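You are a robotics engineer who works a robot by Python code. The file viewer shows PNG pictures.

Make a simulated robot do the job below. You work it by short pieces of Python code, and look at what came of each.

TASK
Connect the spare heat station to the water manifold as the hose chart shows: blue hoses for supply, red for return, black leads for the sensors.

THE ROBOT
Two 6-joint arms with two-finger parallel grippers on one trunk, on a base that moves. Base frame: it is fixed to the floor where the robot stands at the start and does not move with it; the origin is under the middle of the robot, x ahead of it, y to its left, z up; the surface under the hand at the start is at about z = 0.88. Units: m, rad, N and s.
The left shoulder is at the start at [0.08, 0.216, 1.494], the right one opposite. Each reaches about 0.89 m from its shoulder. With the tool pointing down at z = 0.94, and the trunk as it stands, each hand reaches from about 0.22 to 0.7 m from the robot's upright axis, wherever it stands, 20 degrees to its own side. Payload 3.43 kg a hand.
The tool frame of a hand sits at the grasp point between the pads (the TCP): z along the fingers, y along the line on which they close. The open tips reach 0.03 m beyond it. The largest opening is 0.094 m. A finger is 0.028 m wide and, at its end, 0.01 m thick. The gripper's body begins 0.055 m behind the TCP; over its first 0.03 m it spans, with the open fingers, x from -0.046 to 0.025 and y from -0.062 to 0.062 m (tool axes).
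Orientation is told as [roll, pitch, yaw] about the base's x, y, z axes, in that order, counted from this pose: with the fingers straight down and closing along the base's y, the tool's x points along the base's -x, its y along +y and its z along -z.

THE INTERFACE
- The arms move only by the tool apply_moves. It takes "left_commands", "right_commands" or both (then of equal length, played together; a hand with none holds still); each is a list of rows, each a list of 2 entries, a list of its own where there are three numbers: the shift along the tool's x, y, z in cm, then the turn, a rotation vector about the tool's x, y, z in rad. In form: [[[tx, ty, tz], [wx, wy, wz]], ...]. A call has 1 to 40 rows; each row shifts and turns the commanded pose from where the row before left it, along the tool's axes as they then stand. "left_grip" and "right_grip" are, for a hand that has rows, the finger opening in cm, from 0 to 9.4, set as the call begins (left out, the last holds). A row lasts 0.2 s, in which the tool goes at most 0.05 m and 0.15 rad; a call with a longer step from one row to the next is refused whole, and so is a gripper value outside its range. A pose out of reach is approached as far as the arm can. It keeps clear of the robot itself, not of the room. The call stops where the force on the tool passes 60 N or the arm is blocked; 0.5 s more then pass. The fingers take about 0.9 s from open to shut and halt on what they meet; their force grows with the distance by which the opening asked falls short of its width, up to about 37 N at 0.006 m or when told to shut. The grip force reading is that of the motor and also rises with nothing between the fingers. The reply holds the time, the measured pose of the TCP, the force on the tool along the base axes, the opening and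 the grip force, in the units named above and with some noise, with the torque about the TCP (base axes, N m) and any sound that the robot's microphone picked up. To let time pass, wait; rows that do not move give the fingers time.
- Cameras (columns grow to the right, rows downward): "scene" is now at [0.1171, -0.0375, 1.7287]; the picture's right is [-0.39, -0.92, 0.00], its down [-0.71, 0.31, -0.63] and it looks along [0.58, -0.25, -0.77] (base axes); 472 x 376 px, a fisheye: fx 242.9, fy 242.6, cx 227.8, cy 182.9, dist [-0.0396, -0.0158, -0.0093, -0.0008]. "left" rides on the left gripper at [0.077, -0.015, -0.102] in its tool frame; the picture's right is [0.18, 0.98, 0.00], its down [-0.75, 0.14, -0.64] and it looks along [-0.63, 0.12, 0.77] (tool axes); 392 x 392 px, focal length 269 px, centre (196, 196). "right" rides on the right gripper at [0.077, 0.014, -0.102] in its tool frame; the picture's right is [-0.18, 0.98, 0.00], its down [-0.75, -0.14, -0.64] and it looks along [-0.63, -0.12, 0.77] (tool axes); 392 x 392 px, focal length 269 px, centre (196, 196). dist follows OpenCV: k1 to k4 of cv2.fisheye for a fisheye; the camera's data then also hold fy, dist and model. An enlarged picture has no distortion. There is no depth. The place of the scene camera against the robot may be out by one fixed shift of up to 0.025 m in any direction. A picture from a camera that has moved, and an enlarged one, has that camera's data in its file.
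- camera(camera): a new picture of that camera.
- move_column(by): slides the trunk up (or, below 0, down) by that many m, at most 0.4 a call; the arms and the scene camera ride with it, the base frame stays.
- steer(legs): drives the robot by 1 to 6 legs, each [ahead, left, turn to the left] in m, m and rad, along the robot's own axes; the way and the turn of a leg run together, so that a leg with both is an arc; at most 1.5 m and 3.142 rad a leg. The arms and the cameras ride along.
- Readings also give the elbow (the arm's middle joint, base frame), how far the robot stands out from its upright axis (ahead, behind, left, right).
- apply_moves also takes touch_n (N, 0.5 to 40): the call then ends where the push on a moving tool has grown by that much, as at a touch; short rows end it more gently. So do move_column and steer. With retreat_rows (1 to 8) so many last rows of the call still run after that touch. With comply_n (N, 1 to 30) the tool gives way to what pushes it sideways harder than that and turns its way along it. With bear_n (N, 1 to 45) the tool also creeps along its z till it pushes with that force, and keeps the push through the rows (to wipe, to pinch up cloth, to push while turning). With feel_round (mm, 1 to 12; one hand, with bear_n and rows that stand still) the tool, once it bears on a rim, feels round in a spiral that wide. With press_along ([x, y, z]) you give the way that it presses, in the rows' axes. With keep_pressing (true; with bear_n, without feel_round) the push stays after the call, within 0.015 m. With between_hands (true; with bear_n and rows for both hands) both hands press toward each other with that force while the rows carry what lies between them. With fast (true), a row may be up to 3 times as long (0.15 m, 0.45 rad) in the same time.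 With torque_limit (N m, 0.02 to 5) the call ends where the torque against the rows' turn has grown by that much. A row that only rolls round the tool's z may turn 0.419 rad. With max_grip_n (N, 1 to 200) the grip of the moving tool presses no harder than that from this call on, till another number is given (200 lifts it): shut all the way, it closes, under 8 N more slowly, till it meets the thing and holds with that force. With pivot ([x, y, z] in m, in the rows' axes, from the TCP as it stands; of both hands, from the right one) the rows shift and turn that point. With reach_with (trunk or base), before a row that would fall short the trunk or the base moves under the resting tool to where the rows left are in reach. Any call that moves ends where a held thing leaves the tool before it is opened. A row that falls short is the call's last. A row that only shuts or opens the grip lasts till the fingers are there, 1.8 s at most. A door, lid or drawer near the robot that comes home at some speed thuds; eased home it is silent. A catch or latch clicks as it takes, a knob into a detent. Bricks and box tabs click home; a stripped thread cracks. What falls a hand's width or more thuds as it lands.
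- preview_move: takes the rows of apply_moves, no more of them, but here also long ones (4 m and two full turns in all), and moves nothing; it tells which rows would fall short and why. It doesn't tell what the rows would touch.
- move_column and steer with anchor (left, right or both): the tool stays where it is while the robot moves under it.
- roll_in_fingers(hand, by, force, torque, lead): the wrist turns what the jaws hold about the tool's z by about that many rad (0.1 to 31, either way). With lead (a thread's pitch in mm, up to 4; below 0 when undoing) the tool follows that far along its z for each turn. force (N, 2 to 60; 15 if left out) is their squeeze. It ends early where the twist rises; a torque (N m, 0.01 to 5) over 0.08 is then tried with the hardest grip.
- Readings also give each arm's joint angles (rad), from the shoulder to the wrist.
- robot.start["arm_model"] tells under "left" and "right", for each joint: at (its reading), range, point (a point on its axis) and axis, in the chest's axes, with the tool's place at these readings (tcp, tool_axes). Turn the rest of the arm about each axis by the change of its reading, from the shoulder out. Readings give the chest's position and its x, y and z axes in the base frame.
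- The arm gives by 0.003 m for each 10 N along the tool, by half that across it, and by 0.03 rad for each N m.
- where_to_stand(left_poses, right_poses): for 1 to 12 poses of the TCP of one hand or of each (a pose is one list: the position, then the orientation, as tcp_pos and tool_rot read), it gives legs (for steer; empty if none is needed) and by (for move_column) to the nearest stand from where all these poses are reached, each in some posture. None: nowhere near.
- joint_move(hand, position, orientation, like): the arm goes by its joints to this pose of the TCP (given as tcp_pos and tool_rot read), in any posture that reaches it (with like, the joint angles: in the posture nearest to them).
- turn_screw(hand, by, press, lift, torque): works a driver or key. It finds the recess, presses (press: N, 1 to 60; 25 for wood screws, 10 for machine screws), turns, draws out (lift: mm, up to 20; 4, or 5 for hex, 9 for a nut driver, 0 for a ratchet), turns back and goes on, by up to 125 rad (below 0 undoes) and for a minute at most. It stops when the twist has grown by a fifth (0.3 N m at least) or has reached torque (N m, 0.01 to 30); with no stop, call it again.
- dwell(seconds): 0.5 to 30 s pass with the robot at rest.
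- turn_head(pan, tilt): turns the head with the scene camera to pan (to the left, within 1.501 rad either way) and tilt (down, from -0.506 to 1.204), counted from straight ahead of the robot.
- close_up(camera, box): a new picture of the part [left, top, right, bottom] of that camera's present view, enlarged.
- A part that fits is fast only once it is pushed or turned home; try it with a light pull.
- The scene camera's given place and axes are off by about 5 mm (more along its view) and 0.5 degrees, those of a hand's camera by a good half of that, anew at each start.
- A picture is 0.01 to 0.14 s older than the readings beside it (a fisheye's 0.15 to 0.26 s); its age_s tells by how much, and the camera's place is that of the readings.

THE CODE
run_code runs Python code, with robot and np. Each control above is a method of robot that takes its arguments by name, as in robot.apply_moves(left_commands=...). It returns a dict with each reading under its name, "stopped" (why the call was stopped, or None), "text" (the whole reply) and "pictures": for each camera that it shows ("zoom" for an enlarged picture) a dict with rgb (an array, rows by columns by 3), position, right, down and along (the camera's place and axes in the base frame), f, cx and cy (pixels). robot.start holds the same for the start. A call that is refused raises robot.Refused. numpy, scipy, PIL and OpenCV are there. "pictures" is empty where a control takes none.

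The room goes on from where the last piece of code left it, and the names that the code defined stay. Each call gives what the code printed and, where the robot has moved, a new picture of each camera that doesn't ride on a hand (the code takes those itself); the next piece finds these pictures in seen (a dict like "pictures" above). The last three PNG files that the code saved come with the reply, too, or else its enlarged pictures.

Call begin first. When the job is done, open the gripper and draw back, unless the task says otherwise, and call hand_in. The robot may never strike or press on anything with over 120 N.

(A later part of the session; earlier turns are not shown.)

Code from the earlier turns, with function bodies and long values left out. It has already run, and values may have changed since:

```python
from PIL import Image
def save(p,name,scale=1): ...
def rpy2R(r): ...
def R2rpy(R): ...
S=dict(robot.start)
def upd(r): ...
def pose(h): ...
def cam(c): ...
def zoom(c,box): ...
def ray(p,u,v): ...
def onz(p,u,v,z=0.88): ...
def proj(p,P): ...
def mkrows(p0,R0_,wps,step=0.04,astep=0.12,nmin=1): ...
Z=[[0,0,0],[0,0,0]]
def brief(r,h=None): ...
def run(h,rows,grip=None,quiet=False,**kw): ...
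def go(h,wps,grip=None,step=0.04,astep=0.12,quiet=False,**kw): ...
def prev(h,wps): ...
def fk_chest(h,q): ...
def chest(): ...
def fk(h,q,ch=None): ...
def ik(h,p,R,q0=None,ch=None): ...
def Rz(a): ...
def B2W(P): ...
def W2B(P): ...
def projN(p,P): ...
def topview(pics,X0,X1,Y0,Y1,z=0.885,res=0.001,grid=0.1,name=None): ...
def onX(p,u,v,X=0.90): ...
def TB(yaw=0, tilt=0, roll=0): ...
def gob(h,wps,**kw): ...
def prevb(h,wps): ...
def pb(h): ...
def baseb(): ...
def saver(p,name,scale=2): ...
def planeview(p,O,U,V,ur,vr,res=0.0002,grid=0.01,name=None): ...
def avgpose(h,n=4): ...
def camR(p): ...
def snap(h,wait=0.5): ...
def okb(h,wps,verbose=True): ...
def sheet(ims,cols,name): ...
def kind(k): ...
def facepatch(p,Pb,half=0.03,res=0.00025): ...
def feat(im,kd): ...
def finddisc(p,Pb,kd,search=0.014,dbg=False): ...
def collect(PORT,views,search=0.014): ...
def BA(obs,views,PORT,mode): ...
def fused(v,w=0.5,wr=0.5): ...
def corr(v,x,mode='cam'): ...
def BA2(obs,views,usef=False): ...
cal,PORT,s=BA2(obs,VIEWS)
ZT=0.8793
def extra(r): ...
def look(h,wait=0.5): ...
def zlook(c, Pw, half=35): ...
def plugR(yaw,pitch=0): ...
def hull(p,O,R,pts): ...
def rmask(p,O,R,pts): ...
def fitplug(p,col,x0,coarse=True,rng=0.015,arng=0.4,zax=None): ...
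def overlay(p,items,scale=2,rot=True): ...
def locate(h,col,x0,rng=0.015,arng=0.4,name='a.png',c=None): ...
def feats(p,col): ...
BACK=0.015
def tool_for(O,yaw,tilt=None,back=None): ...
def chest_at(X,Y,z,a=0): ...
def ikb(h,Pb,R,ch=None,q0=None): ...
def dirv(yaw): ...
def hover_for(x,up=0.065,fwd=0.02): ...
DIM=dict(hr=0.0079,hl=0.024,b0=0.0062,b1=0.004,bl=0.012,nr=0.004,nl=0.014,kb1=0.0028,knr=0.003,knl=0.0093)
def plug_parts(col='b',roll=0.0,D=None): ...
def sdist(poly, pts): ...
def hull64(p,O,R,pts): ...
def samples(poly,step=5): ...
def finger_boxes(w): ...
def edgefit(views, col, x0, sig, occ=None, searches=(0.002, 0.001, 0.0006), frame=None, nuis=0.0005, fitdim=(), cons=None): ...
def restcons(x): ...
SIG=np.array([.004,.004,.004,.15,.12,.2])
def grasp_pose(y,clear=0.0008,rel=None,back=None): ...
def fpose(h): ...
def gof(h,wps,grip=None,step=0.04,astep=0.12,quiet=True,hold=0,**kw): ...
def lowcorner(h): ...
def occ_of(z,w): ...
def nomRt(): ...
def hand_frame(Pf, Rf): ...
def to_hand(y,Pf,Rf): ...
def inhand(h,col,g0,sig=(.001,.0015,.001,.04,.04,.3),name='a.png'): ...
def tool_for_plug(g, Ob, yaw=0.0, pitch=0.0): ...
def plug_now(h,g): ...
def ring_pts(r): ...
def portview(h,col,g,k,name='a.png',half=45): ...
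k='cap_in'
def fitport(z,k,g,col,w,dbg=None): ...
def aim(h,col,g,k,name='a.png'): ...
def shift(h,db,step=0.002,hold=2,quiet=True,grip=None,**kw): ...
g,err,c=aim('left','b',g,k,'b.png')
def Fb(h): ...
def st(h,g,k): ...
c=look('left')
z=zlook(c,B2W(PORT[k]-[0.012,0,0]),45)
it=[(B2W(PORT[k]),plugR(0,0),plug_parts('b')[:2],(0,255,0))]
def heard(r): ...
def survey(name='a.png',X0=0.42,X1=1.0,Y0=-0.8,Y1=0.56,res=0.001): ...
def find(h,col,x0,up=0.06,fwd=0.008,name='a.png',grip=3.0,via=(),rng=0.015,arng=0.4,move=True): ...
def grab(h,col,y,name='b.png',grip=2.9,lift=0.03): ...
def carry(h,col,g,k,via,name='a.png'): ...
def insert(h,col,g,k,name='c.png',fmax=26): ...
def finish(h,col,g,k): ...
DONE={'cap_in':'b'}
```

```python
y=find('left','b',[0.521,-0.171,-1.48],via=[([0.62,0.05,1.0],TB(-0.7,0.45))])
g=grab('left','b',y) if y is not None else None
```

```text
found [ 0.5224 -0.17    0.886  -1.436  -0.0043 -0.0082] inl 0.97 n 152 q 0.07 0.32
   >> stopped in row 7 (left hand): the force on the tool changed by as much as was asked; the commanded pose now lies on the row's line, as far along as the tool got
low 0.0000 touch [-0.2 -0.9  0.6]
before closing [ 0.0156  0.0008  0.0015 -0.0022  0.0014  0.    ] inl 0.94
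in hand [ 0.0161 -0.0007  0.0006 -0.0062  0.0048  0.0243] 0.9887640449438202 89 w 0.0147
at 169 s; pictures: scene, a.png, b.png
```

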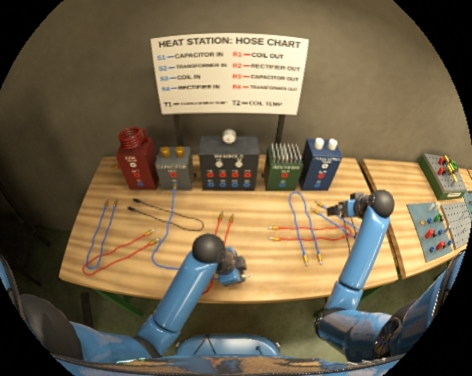

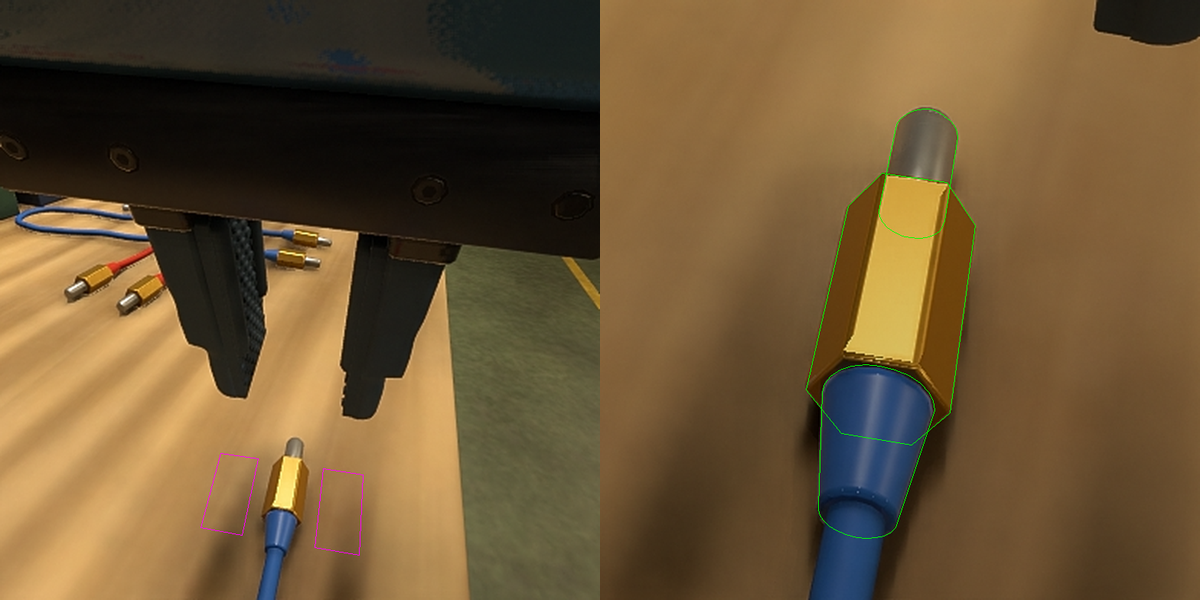

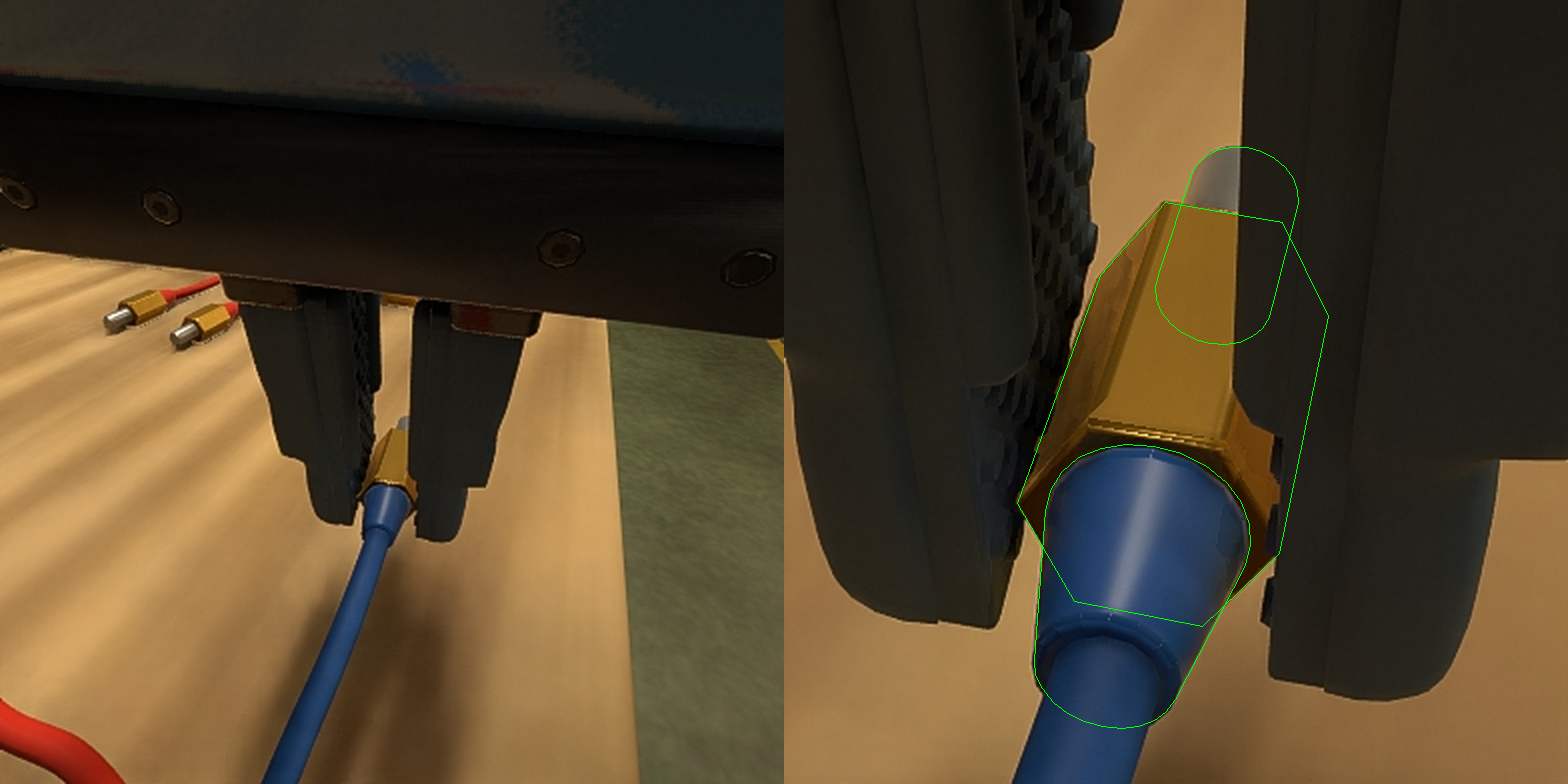

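```python
g=carry('left','b',g,'S1',[([0.56,-0.16,0.945],-1.1),([0.70,-0.09,0.945],-0.2)])
if g is not None: print(insert('left','b',g,'S1'))
```

```text
carried; F [-0.5 -0.6 -0.2] w 0.0147 None
g [ 0.0161 -0.0007  0.0006 -0.0088  0.012   0.0465] inl 1.00 | port off [ 0.      0.0008 -0.0003] q 0.92 vis 0.35 | port-tip [ 0.016   0.0009 -0.0004] yaw -0.006 pitch 0.010
g [ 0.0161 -0.0007  0.0006 -0.0063  0.0123  0.0454] inl 1.00 | port off [0.     0.0008 0.0009] q 0.95 vis 0.28 | port-tip [ 0.0071 -0.0001 -0.0003] yaw -0.004 pitch 0.011
   >> heard: snap
-15.6:1(1,0) -13.3:0(0,-1) -11.4:0(0,-0) -10.6:1(0,-2) -9.7:3(0,-1) -7.9:6(-0,-2) -4.8:5(-0,-2) -4.2:6(1,-1) -3.5:11(-0,-1) -2.3:13(1,-2) -2.4:15(0,0) 1.4:12(0,-1)
  O-port [1.3627 1.4983 0.0404] yaw -0.002 pitch -0.004 F [-11.6   0.3  -0.9] M [0.02 0.32 0.01] w 0.0146
  O-port [ 1.6966  1.3607 -0.6102] yaw -0.004 pitch 0.010 F [ 4.4  0.5 -4.2] M [ 0.02 -0.03 -0.02] w 0.0146
pull test HELD
True
at 193 s; pictures: scene, c.png
```

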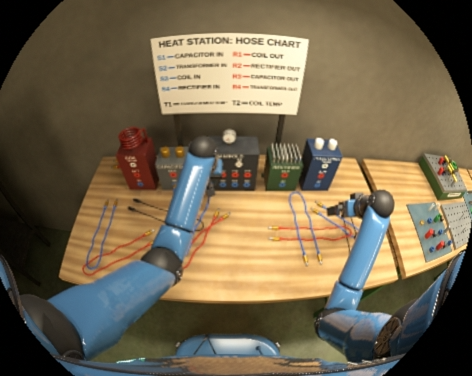

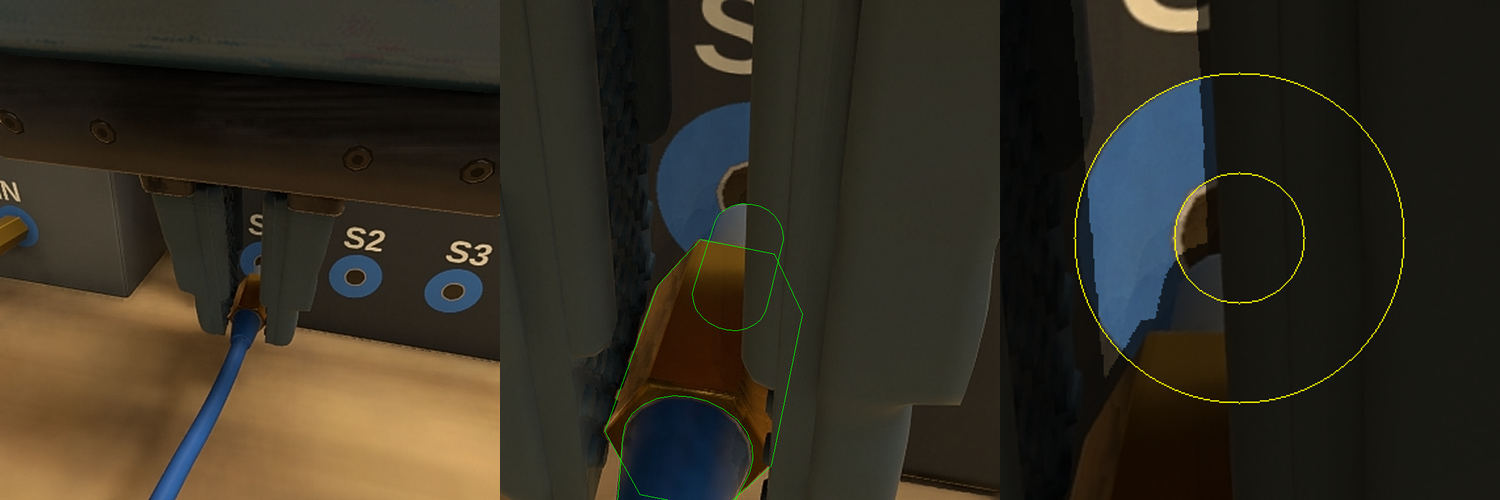

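```python
PARK={'left':([0.56,0.47,1.08],TB(0.6,0.55)),'right':([0.54,-0.73,1.08],TB(-0.6,0.55))}
def park(h):
    P,R=pose(h); Pb=W2B(P); w=[]
    if Pb[0]>0.78: w.append(([0.76,Pb[1],max(Pb[2],1.03)],TB(0,0.5)))
    elif Pb[2]<0.99: w.append(([Pb[0],Pb[1],0.99],R))
    w.append(PARK[h])
    if okb(h,w): gof(h,w)
park('left'); park('right'); survey('a.png')
```

```text
at 199 s; pictures: scene, a.png
```

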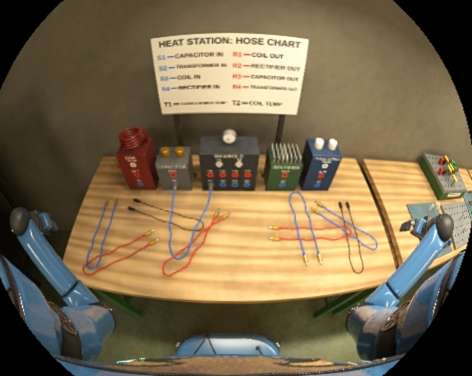

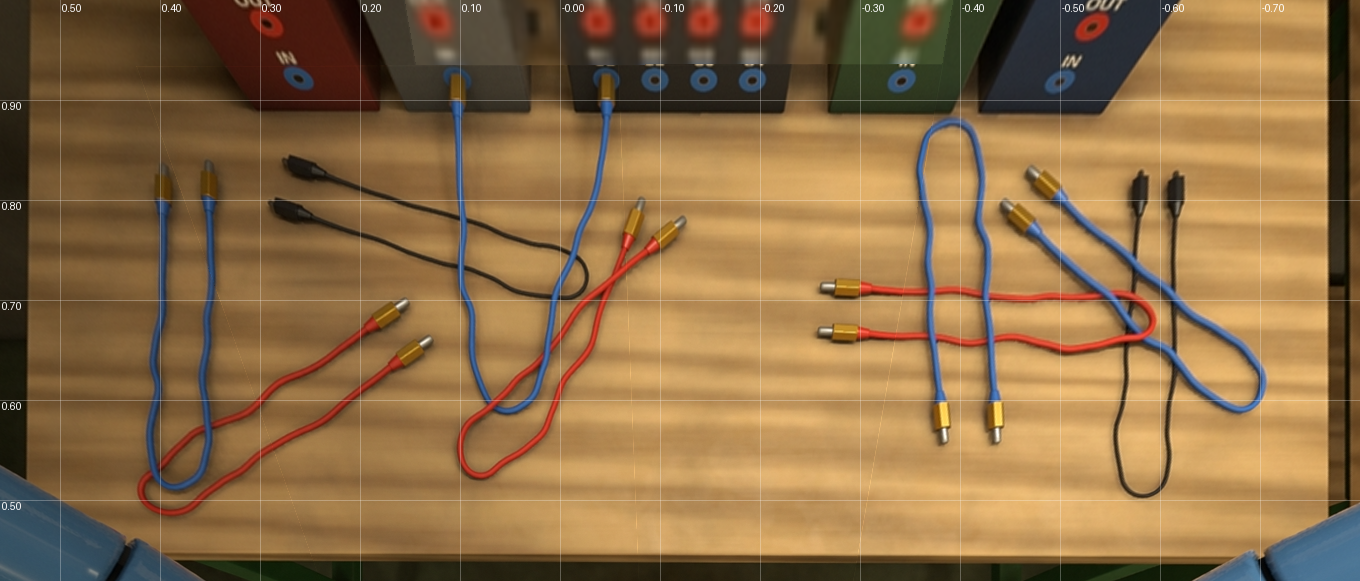

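```python
def szoom(Pb,half=22,name=None,scale=2):
    p=cam('scene'); u,v=proj(p,B2W(np.array(Pb)+[0.009,0,0])); z=zoom('scene',[u-half,v-half,u+half,v+half])
    im=Image.fromarray(z['rgb']).resize((int(z['rgb'].shape[1]*scale),int(z['rgb'].shape[0]*scale)),Image.LANCZOS)
    if name: im.save(name)
    return im
szoom([0.66,0.0,ZT],38,'a.png'); szoom([0.69,-0.52,ZT],42,'b.png'); szoom([0.56,0.36,ZT],30,'c.png')
```

```text
at 199 s; pictures: a.png, b.png, c.png
```

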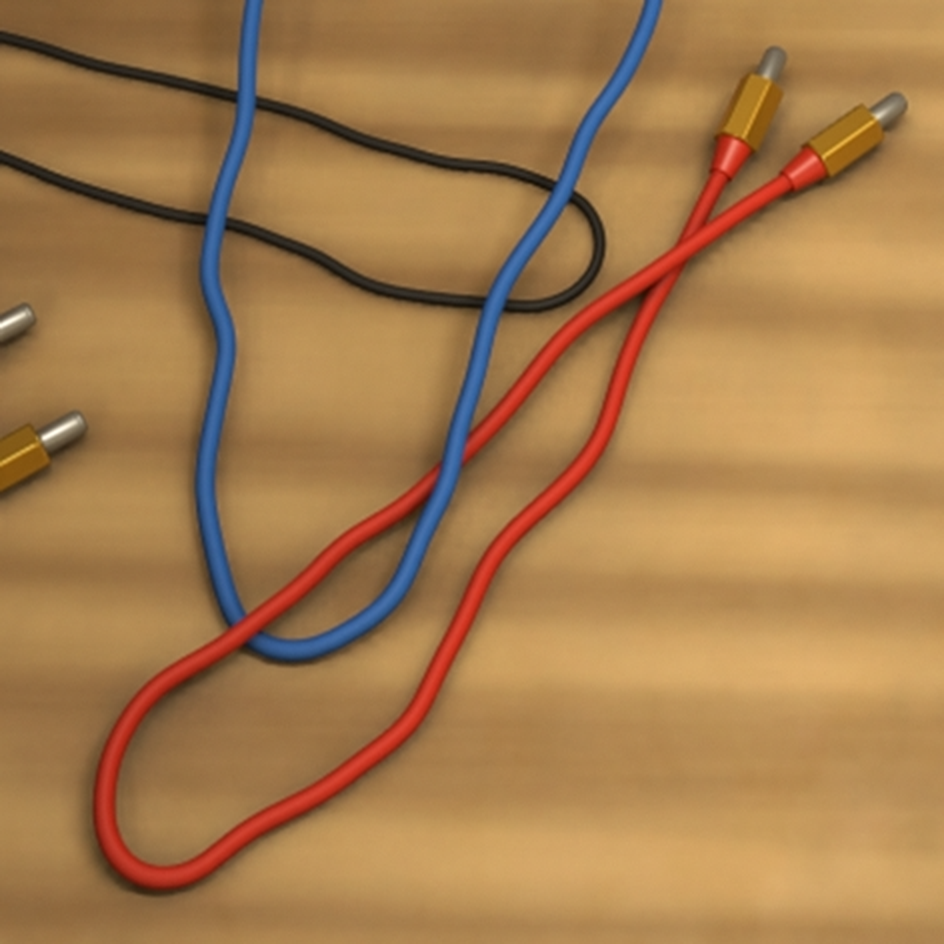

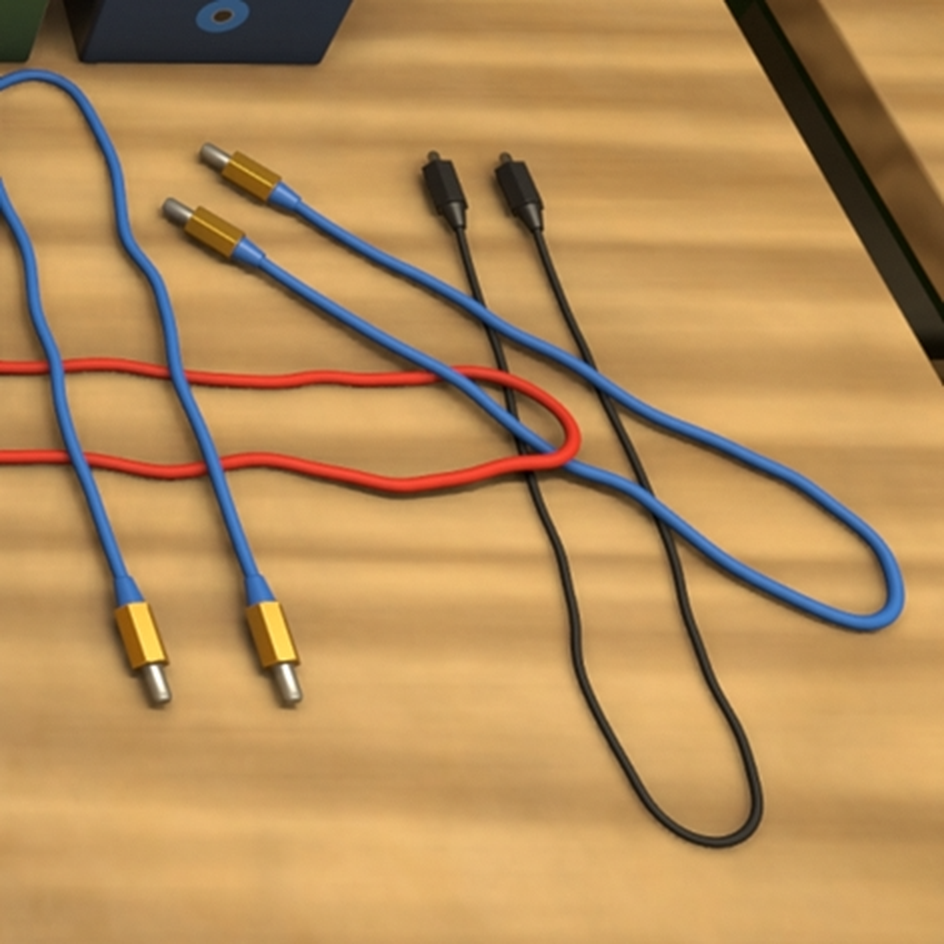

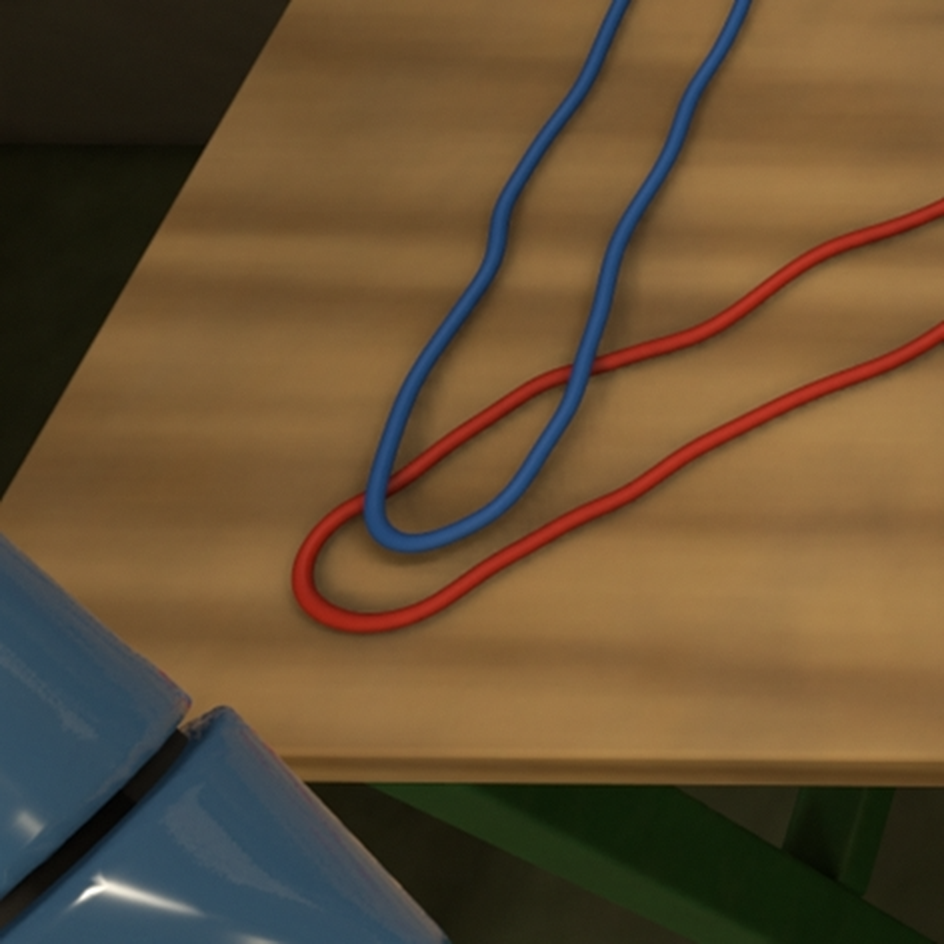

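```python
def place(h,g,X,Y,yaw,via=()):
    w=[tool_for_plug(g,*v) for v in via]+[tool_for_plug(g,[X,Y,ZT+0.035],yaw),tool_for_plug(g,[X,Y,ZT+0.015],yaw)]
    if not okb(h,w): return False
    r=gof(h,w,step=0.025,astep=0.1,hold=2)
    if r['stopped']: print(r['stopped']); return False
    gof(h,[tool_for_plug(g,[X,Y,ZT+0.0072],yaw)],step=0.002,touch_n=3)
    run(h,[Z]*3,grip=2.9,quiet=True); shift(h,[0,0,0.07],step=0.02,hold=0); return True
y=find('left','r',[0.778,-0.118,-0.93],via=[([0.66,0.15,1.03],TB(0,0.45))])
g=grab('left','r',y) if y is not None else None
if g is not None: place('left',g,0.575,-0.205,-1.7,via=[([0.68,-0.17,0.93],-1.3)])
```

```text
found [ 0.7728 -0.1147  0.8855 -0.8651 -0.0051 -0.    ] inl 0.92 n 162 q 0.71 0.79
   >> stopped in row 2 (left hand): the force on the tool changed by as much as was asked; the commanded pose now lies on the row's line, as far along as the tool got
low 0.0140 touch [0.5 0.4 1.7]
before closing [ 0.0155 -0.0008 -0.0125  0.0227 -0.031   0.0078] inl 0.90
NOT CLOSED
at 207 s; pictures: scene, a.png, b.png
```

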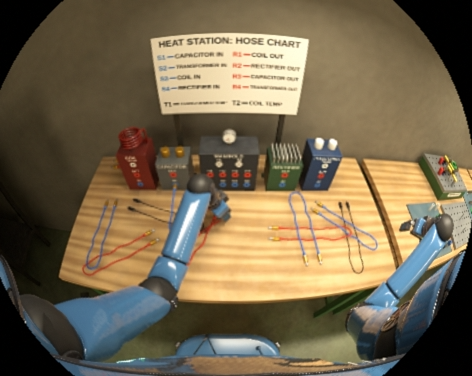

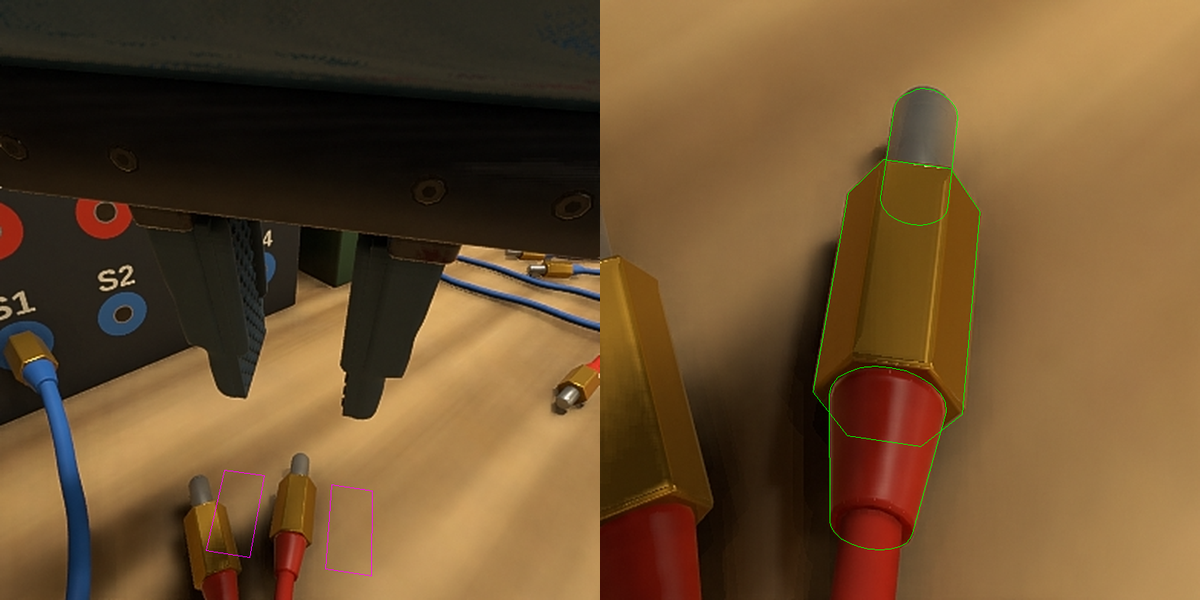

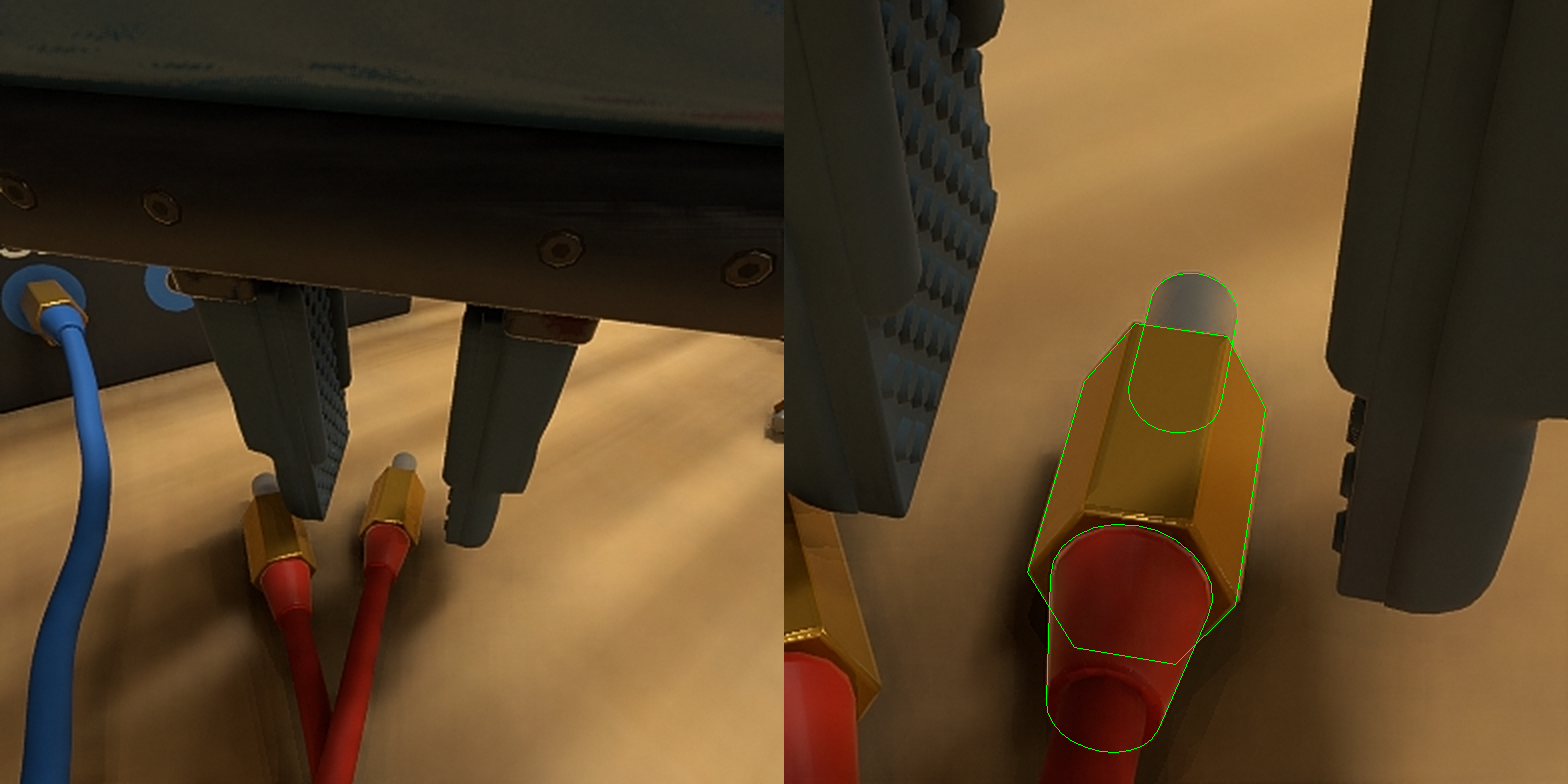

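```python
def grab(h,col,y,name='b.png',grip=2.7,lift=0.03,side=0.0,rel=None,back=None):
    back=BACK if back is None else back
    P,R=grasp_pose(y,rel=rel,back=back); P=P+Rz(y[3])@[0,side,0]
    w=[(P+[0,0,0.035],R),(P+[0,0,0.017],R)]
    if not okb(h,w+[(P,R)]): return None
    gof(h,w,grip=grip,hold=2,step=0.02)
    r=gof(h,[(P-[0,0,0.001],R)],step=0.002,touch_n=3)
    low=lowcorner(h); c=look(h); print('low %.4f'%low,'touch' if r['stopped'] else '',Fb(h).round(1))
    z=zlook(c,B2W(y[:3]),55)
    y1,info,ims=edgefit([z],col,y,np.array([.001,.001,.001,.04,.03,.15]),occ=[occ_of(z,S[h+'_width'])],cons=restcons)
    g0=to_hand(y1,z['Pf'],z['Rf']); print('before closing',g0,'inl %.2f'%info['inl'])
    if low>0.0035+max(0,lowplan(P,R)-0.001) or abs(g0[1]+side)>0.005 or info['inl']<0.6:
        sheet([overlay(c,[],2),ims[0]],2,name); print('NOT CLOSED'); return None
    dx=g0[0]-back; dy=g0[1]+0.0005*(1 if h=='left' else 0)
    if side: dy=0
    if abs(dx)>0.001 or abs(dy)>0.0015:
        shift(h,Rz(y[3])@[dx,dy,0.0002]); g0[0]-=dx
    run(h,[Z]*7,grip=0.0,quiet=True)
    shift(h,[0,0,lift],step=0.01)
    g0[1]=-0.0007 if h=='left' else 0; g0[3]=0
    g,c,z=inhand(h,col,g0,name=name)
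    if not 0.011<S[h+'_width']<0.0165: print('BAD WIDTH'); return None
    return g
def lowplan(P,R): return min((B2W(P)+R@[x,0,0.03])[2] for x in(-.014,.014))-ZT
def extra(r):
    t=r['text'].split('\n')
    known=('time_s','left_','right_','trunk travel','robot x','stands out','chest','head pan','left joints allow','right joints allow')
    e=[l[:110] for l in t if l.strip() and not l.startswith(known) and 'changed by as much as was asked' not in l]
    if e: print('   >>',' | '.join(e))
g=grab('left','r',y,grip=2.5,side=-0.0035)
if g is not None: place('left',g,0.575,-0.205,-1.7,via=[([0.68,-0.17,0.93],-1.3)])
```

```text
low 0.0001  [ 0.7 -0.1  1.4]
before closing [ 0.0141  0.004   0.0012  0.0274 -0.0017 -0.    ] inl 0.89
in hand [ 0.0146 -0.0007  0.0007 -0.0015  0.0052  0.0126] 0.8850574712643678 87 w 0.0145
at 220 s; pictures: scene, b.png
```

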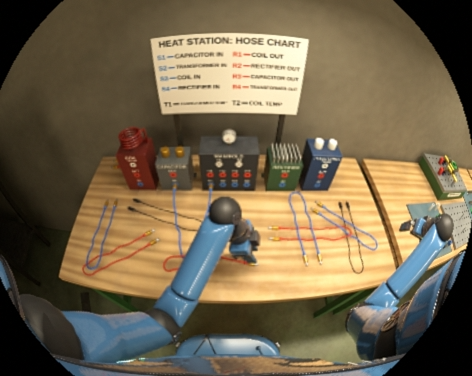

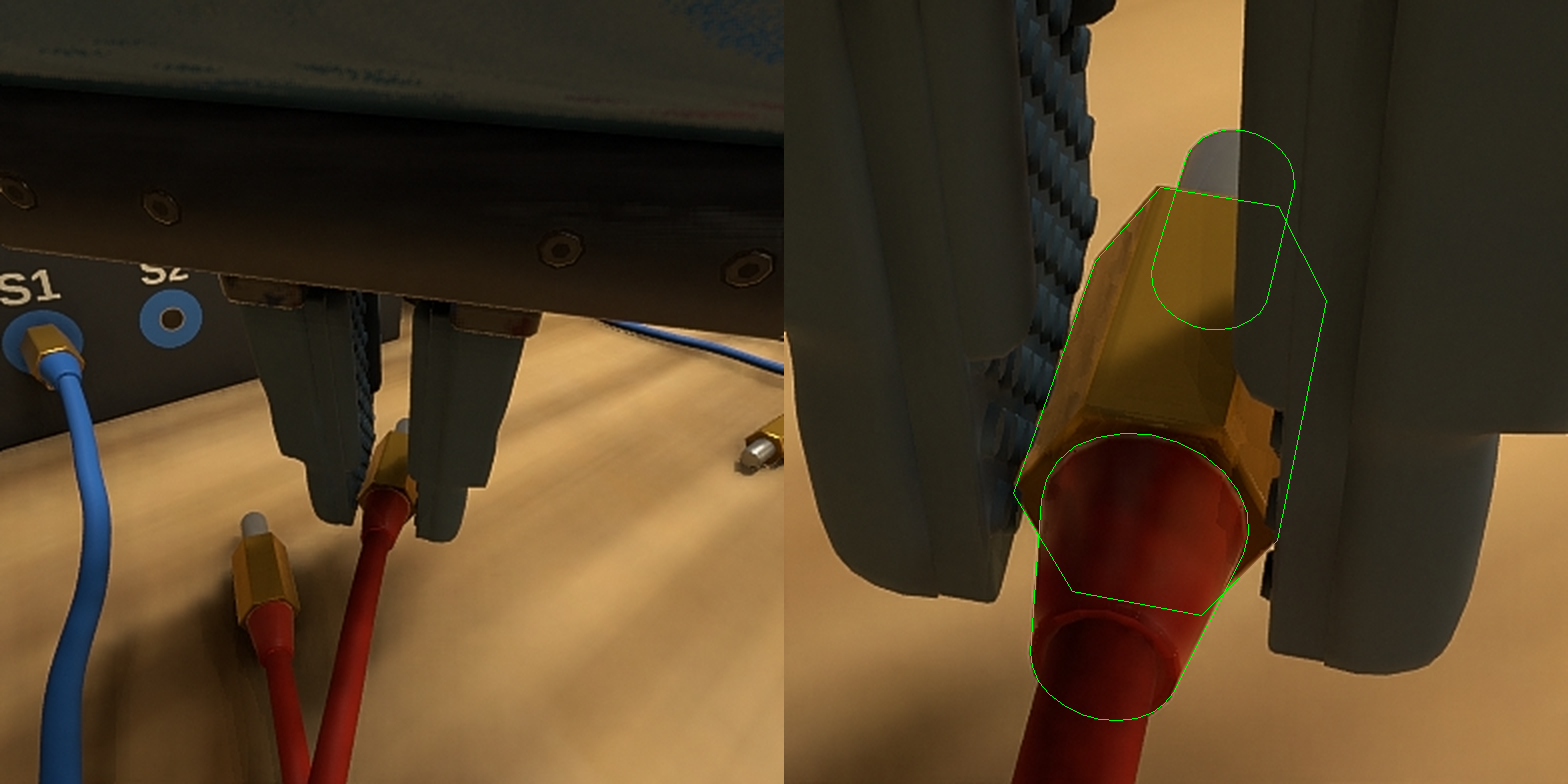

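```python
y=find('left','r',[0.788,-0.078,-0.27],via=[([0.66,-0.14,0.99],TB(-0.9,0.4))])
g=grab('left','r',y) if y is not None else None
if g is not None: place('left',g,0.625,-0.15,-1.35,via=[([0.70,-0.14,0.93],-0.9)])
park('left'); survey('c.png')
```

```text
found [ 0.7852 -0.0771  0.8855 -0.2815 -0.0132 -0.0056] inl 0.88 n 155 q 0.75 0.81
low 0.0015  [-0.2  0.3  0.4]
before closing [ 0.0154  0.0008  0.0007 -0.006   0.0133  0.0195] inl 0.93
in hand [ 0.0161 -0.0007  0.0008 -0.0048  0.0223  0.0126] 0.8809523809523809 84 w 0.0145
at 243 s; pictures: scene, a.png, b.png, c.png
```

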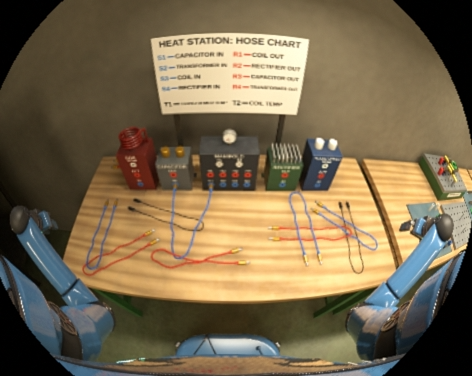

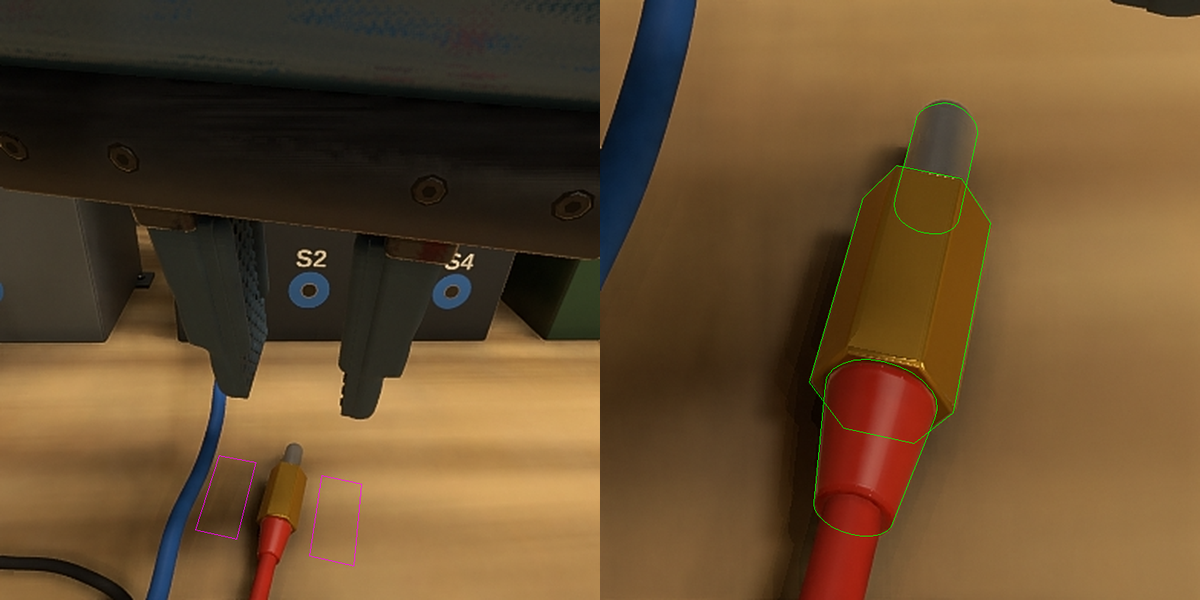

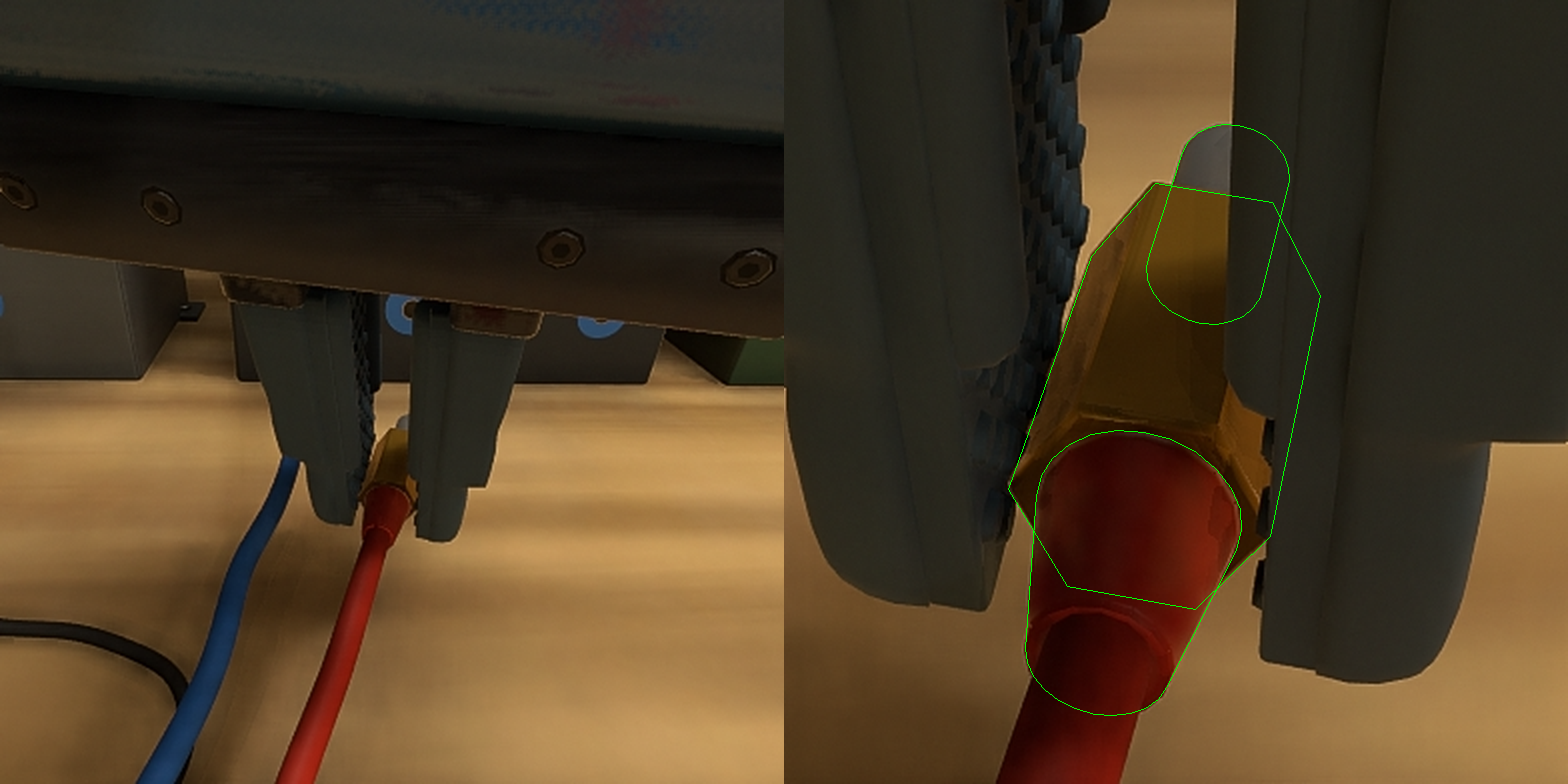

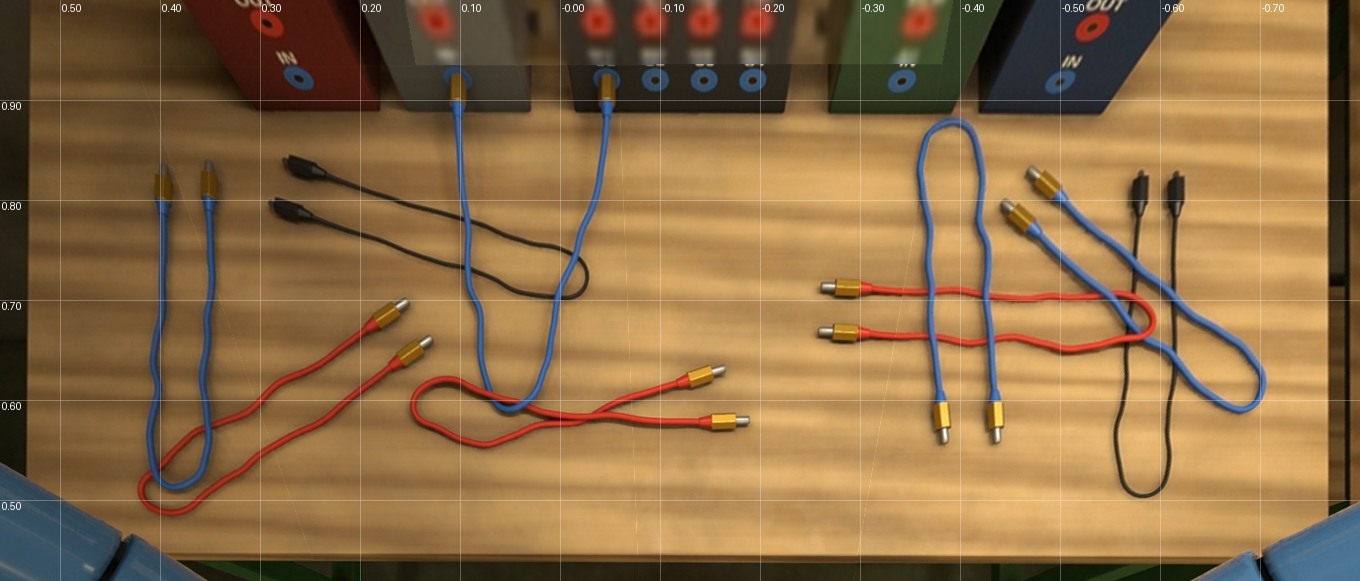

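```python
y=find('left','b',[0.823,0.346,0.0])
g=grab('left','b',y) if y is not None else None
if g is not None: g=carry('left','b',g,'S3',[([0.79,0.30,0.98],-0.3),([0.76,0.10,1.0],-0.8),([0.78,-0.09,0.98],-0.5)])
if g is not None: print(insert('left','b',g,'S3'))
```

```text
found [ 0.8233  0.3462  0.8857 -0.0032 -0.0019 -0.027 ] inl 0.96 n 150 q 0.66 0.82
low 0.0007  [0.5 0.1 3. ]
before closing [ 0.0142 -0.      0.001   0.0048 -0.0013 -0.    ] inl 0.89
in hand [ 0.0149 -0.0007  0.0007 -0.0069  0.0048 -0.0024] 0.9882352941176471 85 w 0.0144
carried; F [-0.3  0.7 -0.6] w 0.0144 None
g [ 0.0149 -0.0007  0.0007 -0.0058  0.0079  0.0216] inl 0.98 | port off [ 0.     0.001 -0.001] q 0.92 vis 0.35 | port-tip [ 0.0166  0.0008 -0.0001] yaw 0.003 pitch 0.006
g [ 0.0149 -0.0007  0.0007 -0.0027  0.0091  0.0158] inl 0.98 | port off [0.     0.0007 0.    ] q 0.95 vis 0.27 | port-tip [0.0069 0.0003 0.0002] yaw 0.005 pitch 0.008
   >> heard: snap
-15.1:0(-0,-0) -13.1:-0(1,-1) -11.5:-1(0,-1) -10.5:1(1,-3) -10.0:3(1,-1) -6.8:4(-0,-1) -5.8:4(-2,-2) -5.5:7(1,-1) -2.9:11(0,-0) -3.9:13(1,-1) -0.1:11(-0,-1)
  O-port [-0.0862  1.3432 -0.2659] yaw 0.006 pitch -0.006 F [-11.2  -0.   -1. ] M [-0.    0.3  -0.02] w 0.0143
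  O-port [ 0.9677  1.3452 -0.2705] yaw 0.005 pitch 0.010 F [ 3.6 -0.6 -2.6] M [ 0.02  0.01 -0.03] w 0.0143
pull test HELD
True
at 277 s; pictures: scene, a.png, b.png, c.png
```

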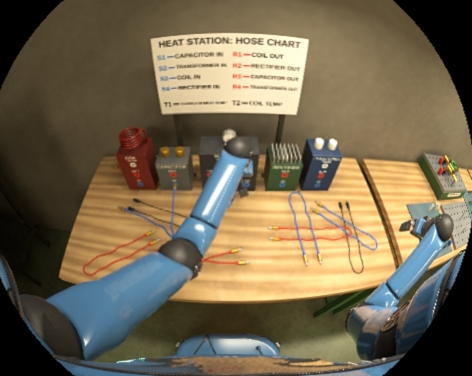

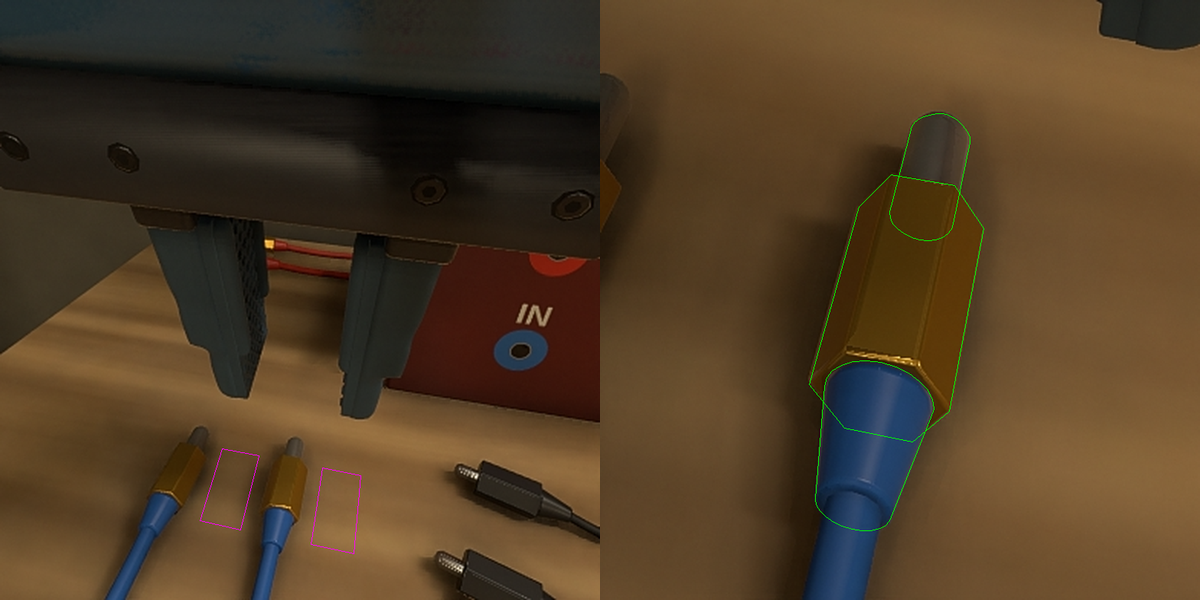

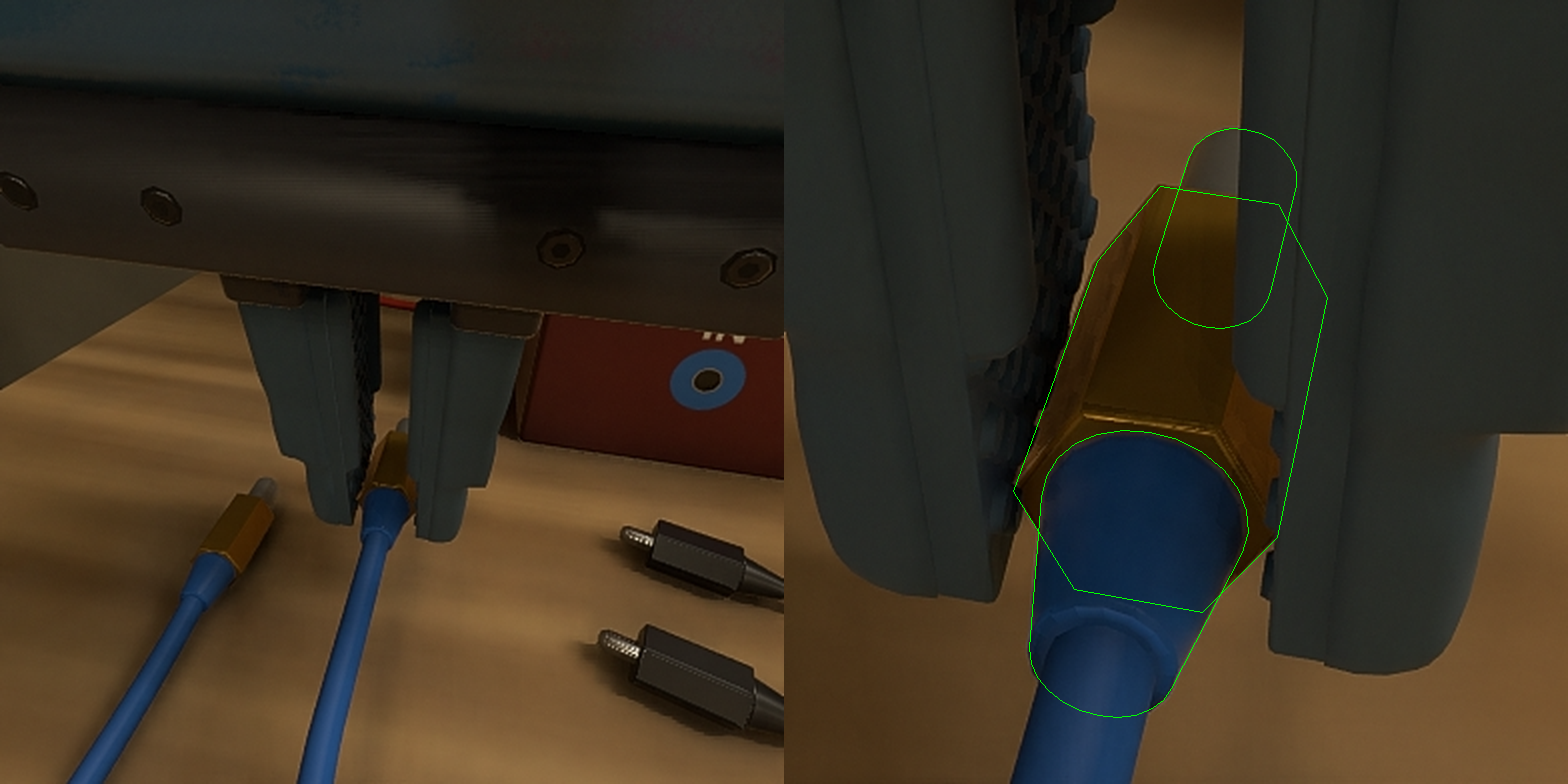

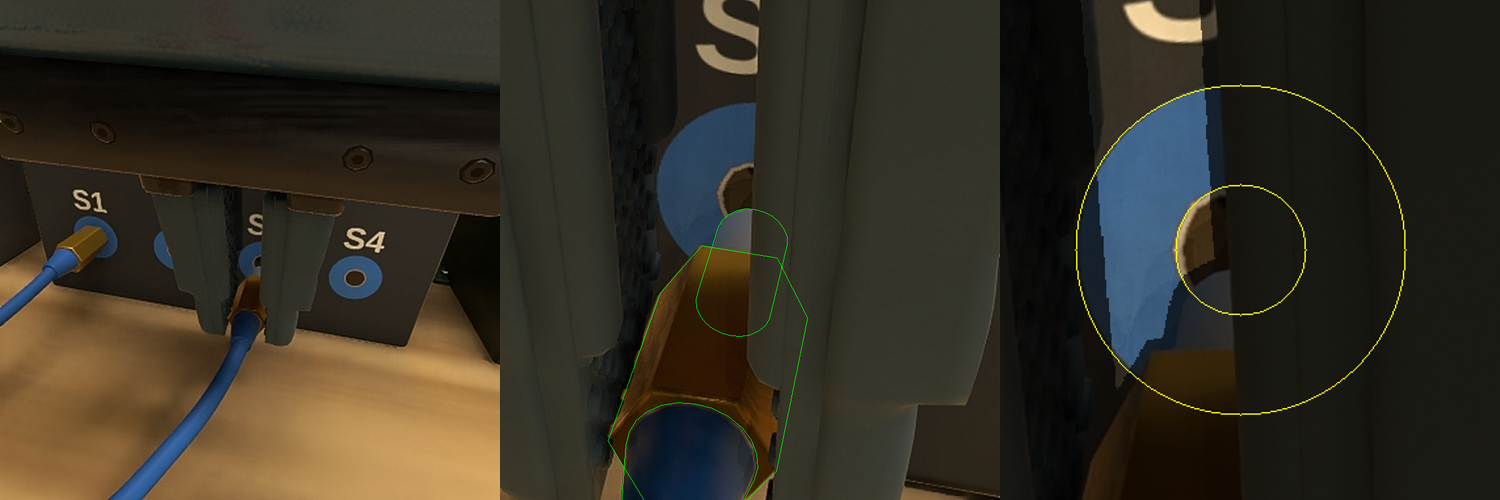

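```python
park('left'); survey('a.png'); szoom([0.77,0.24,ZT],30,'b.png')
```

```text
at 281 s; pictures: scene, a.png, b.png
```

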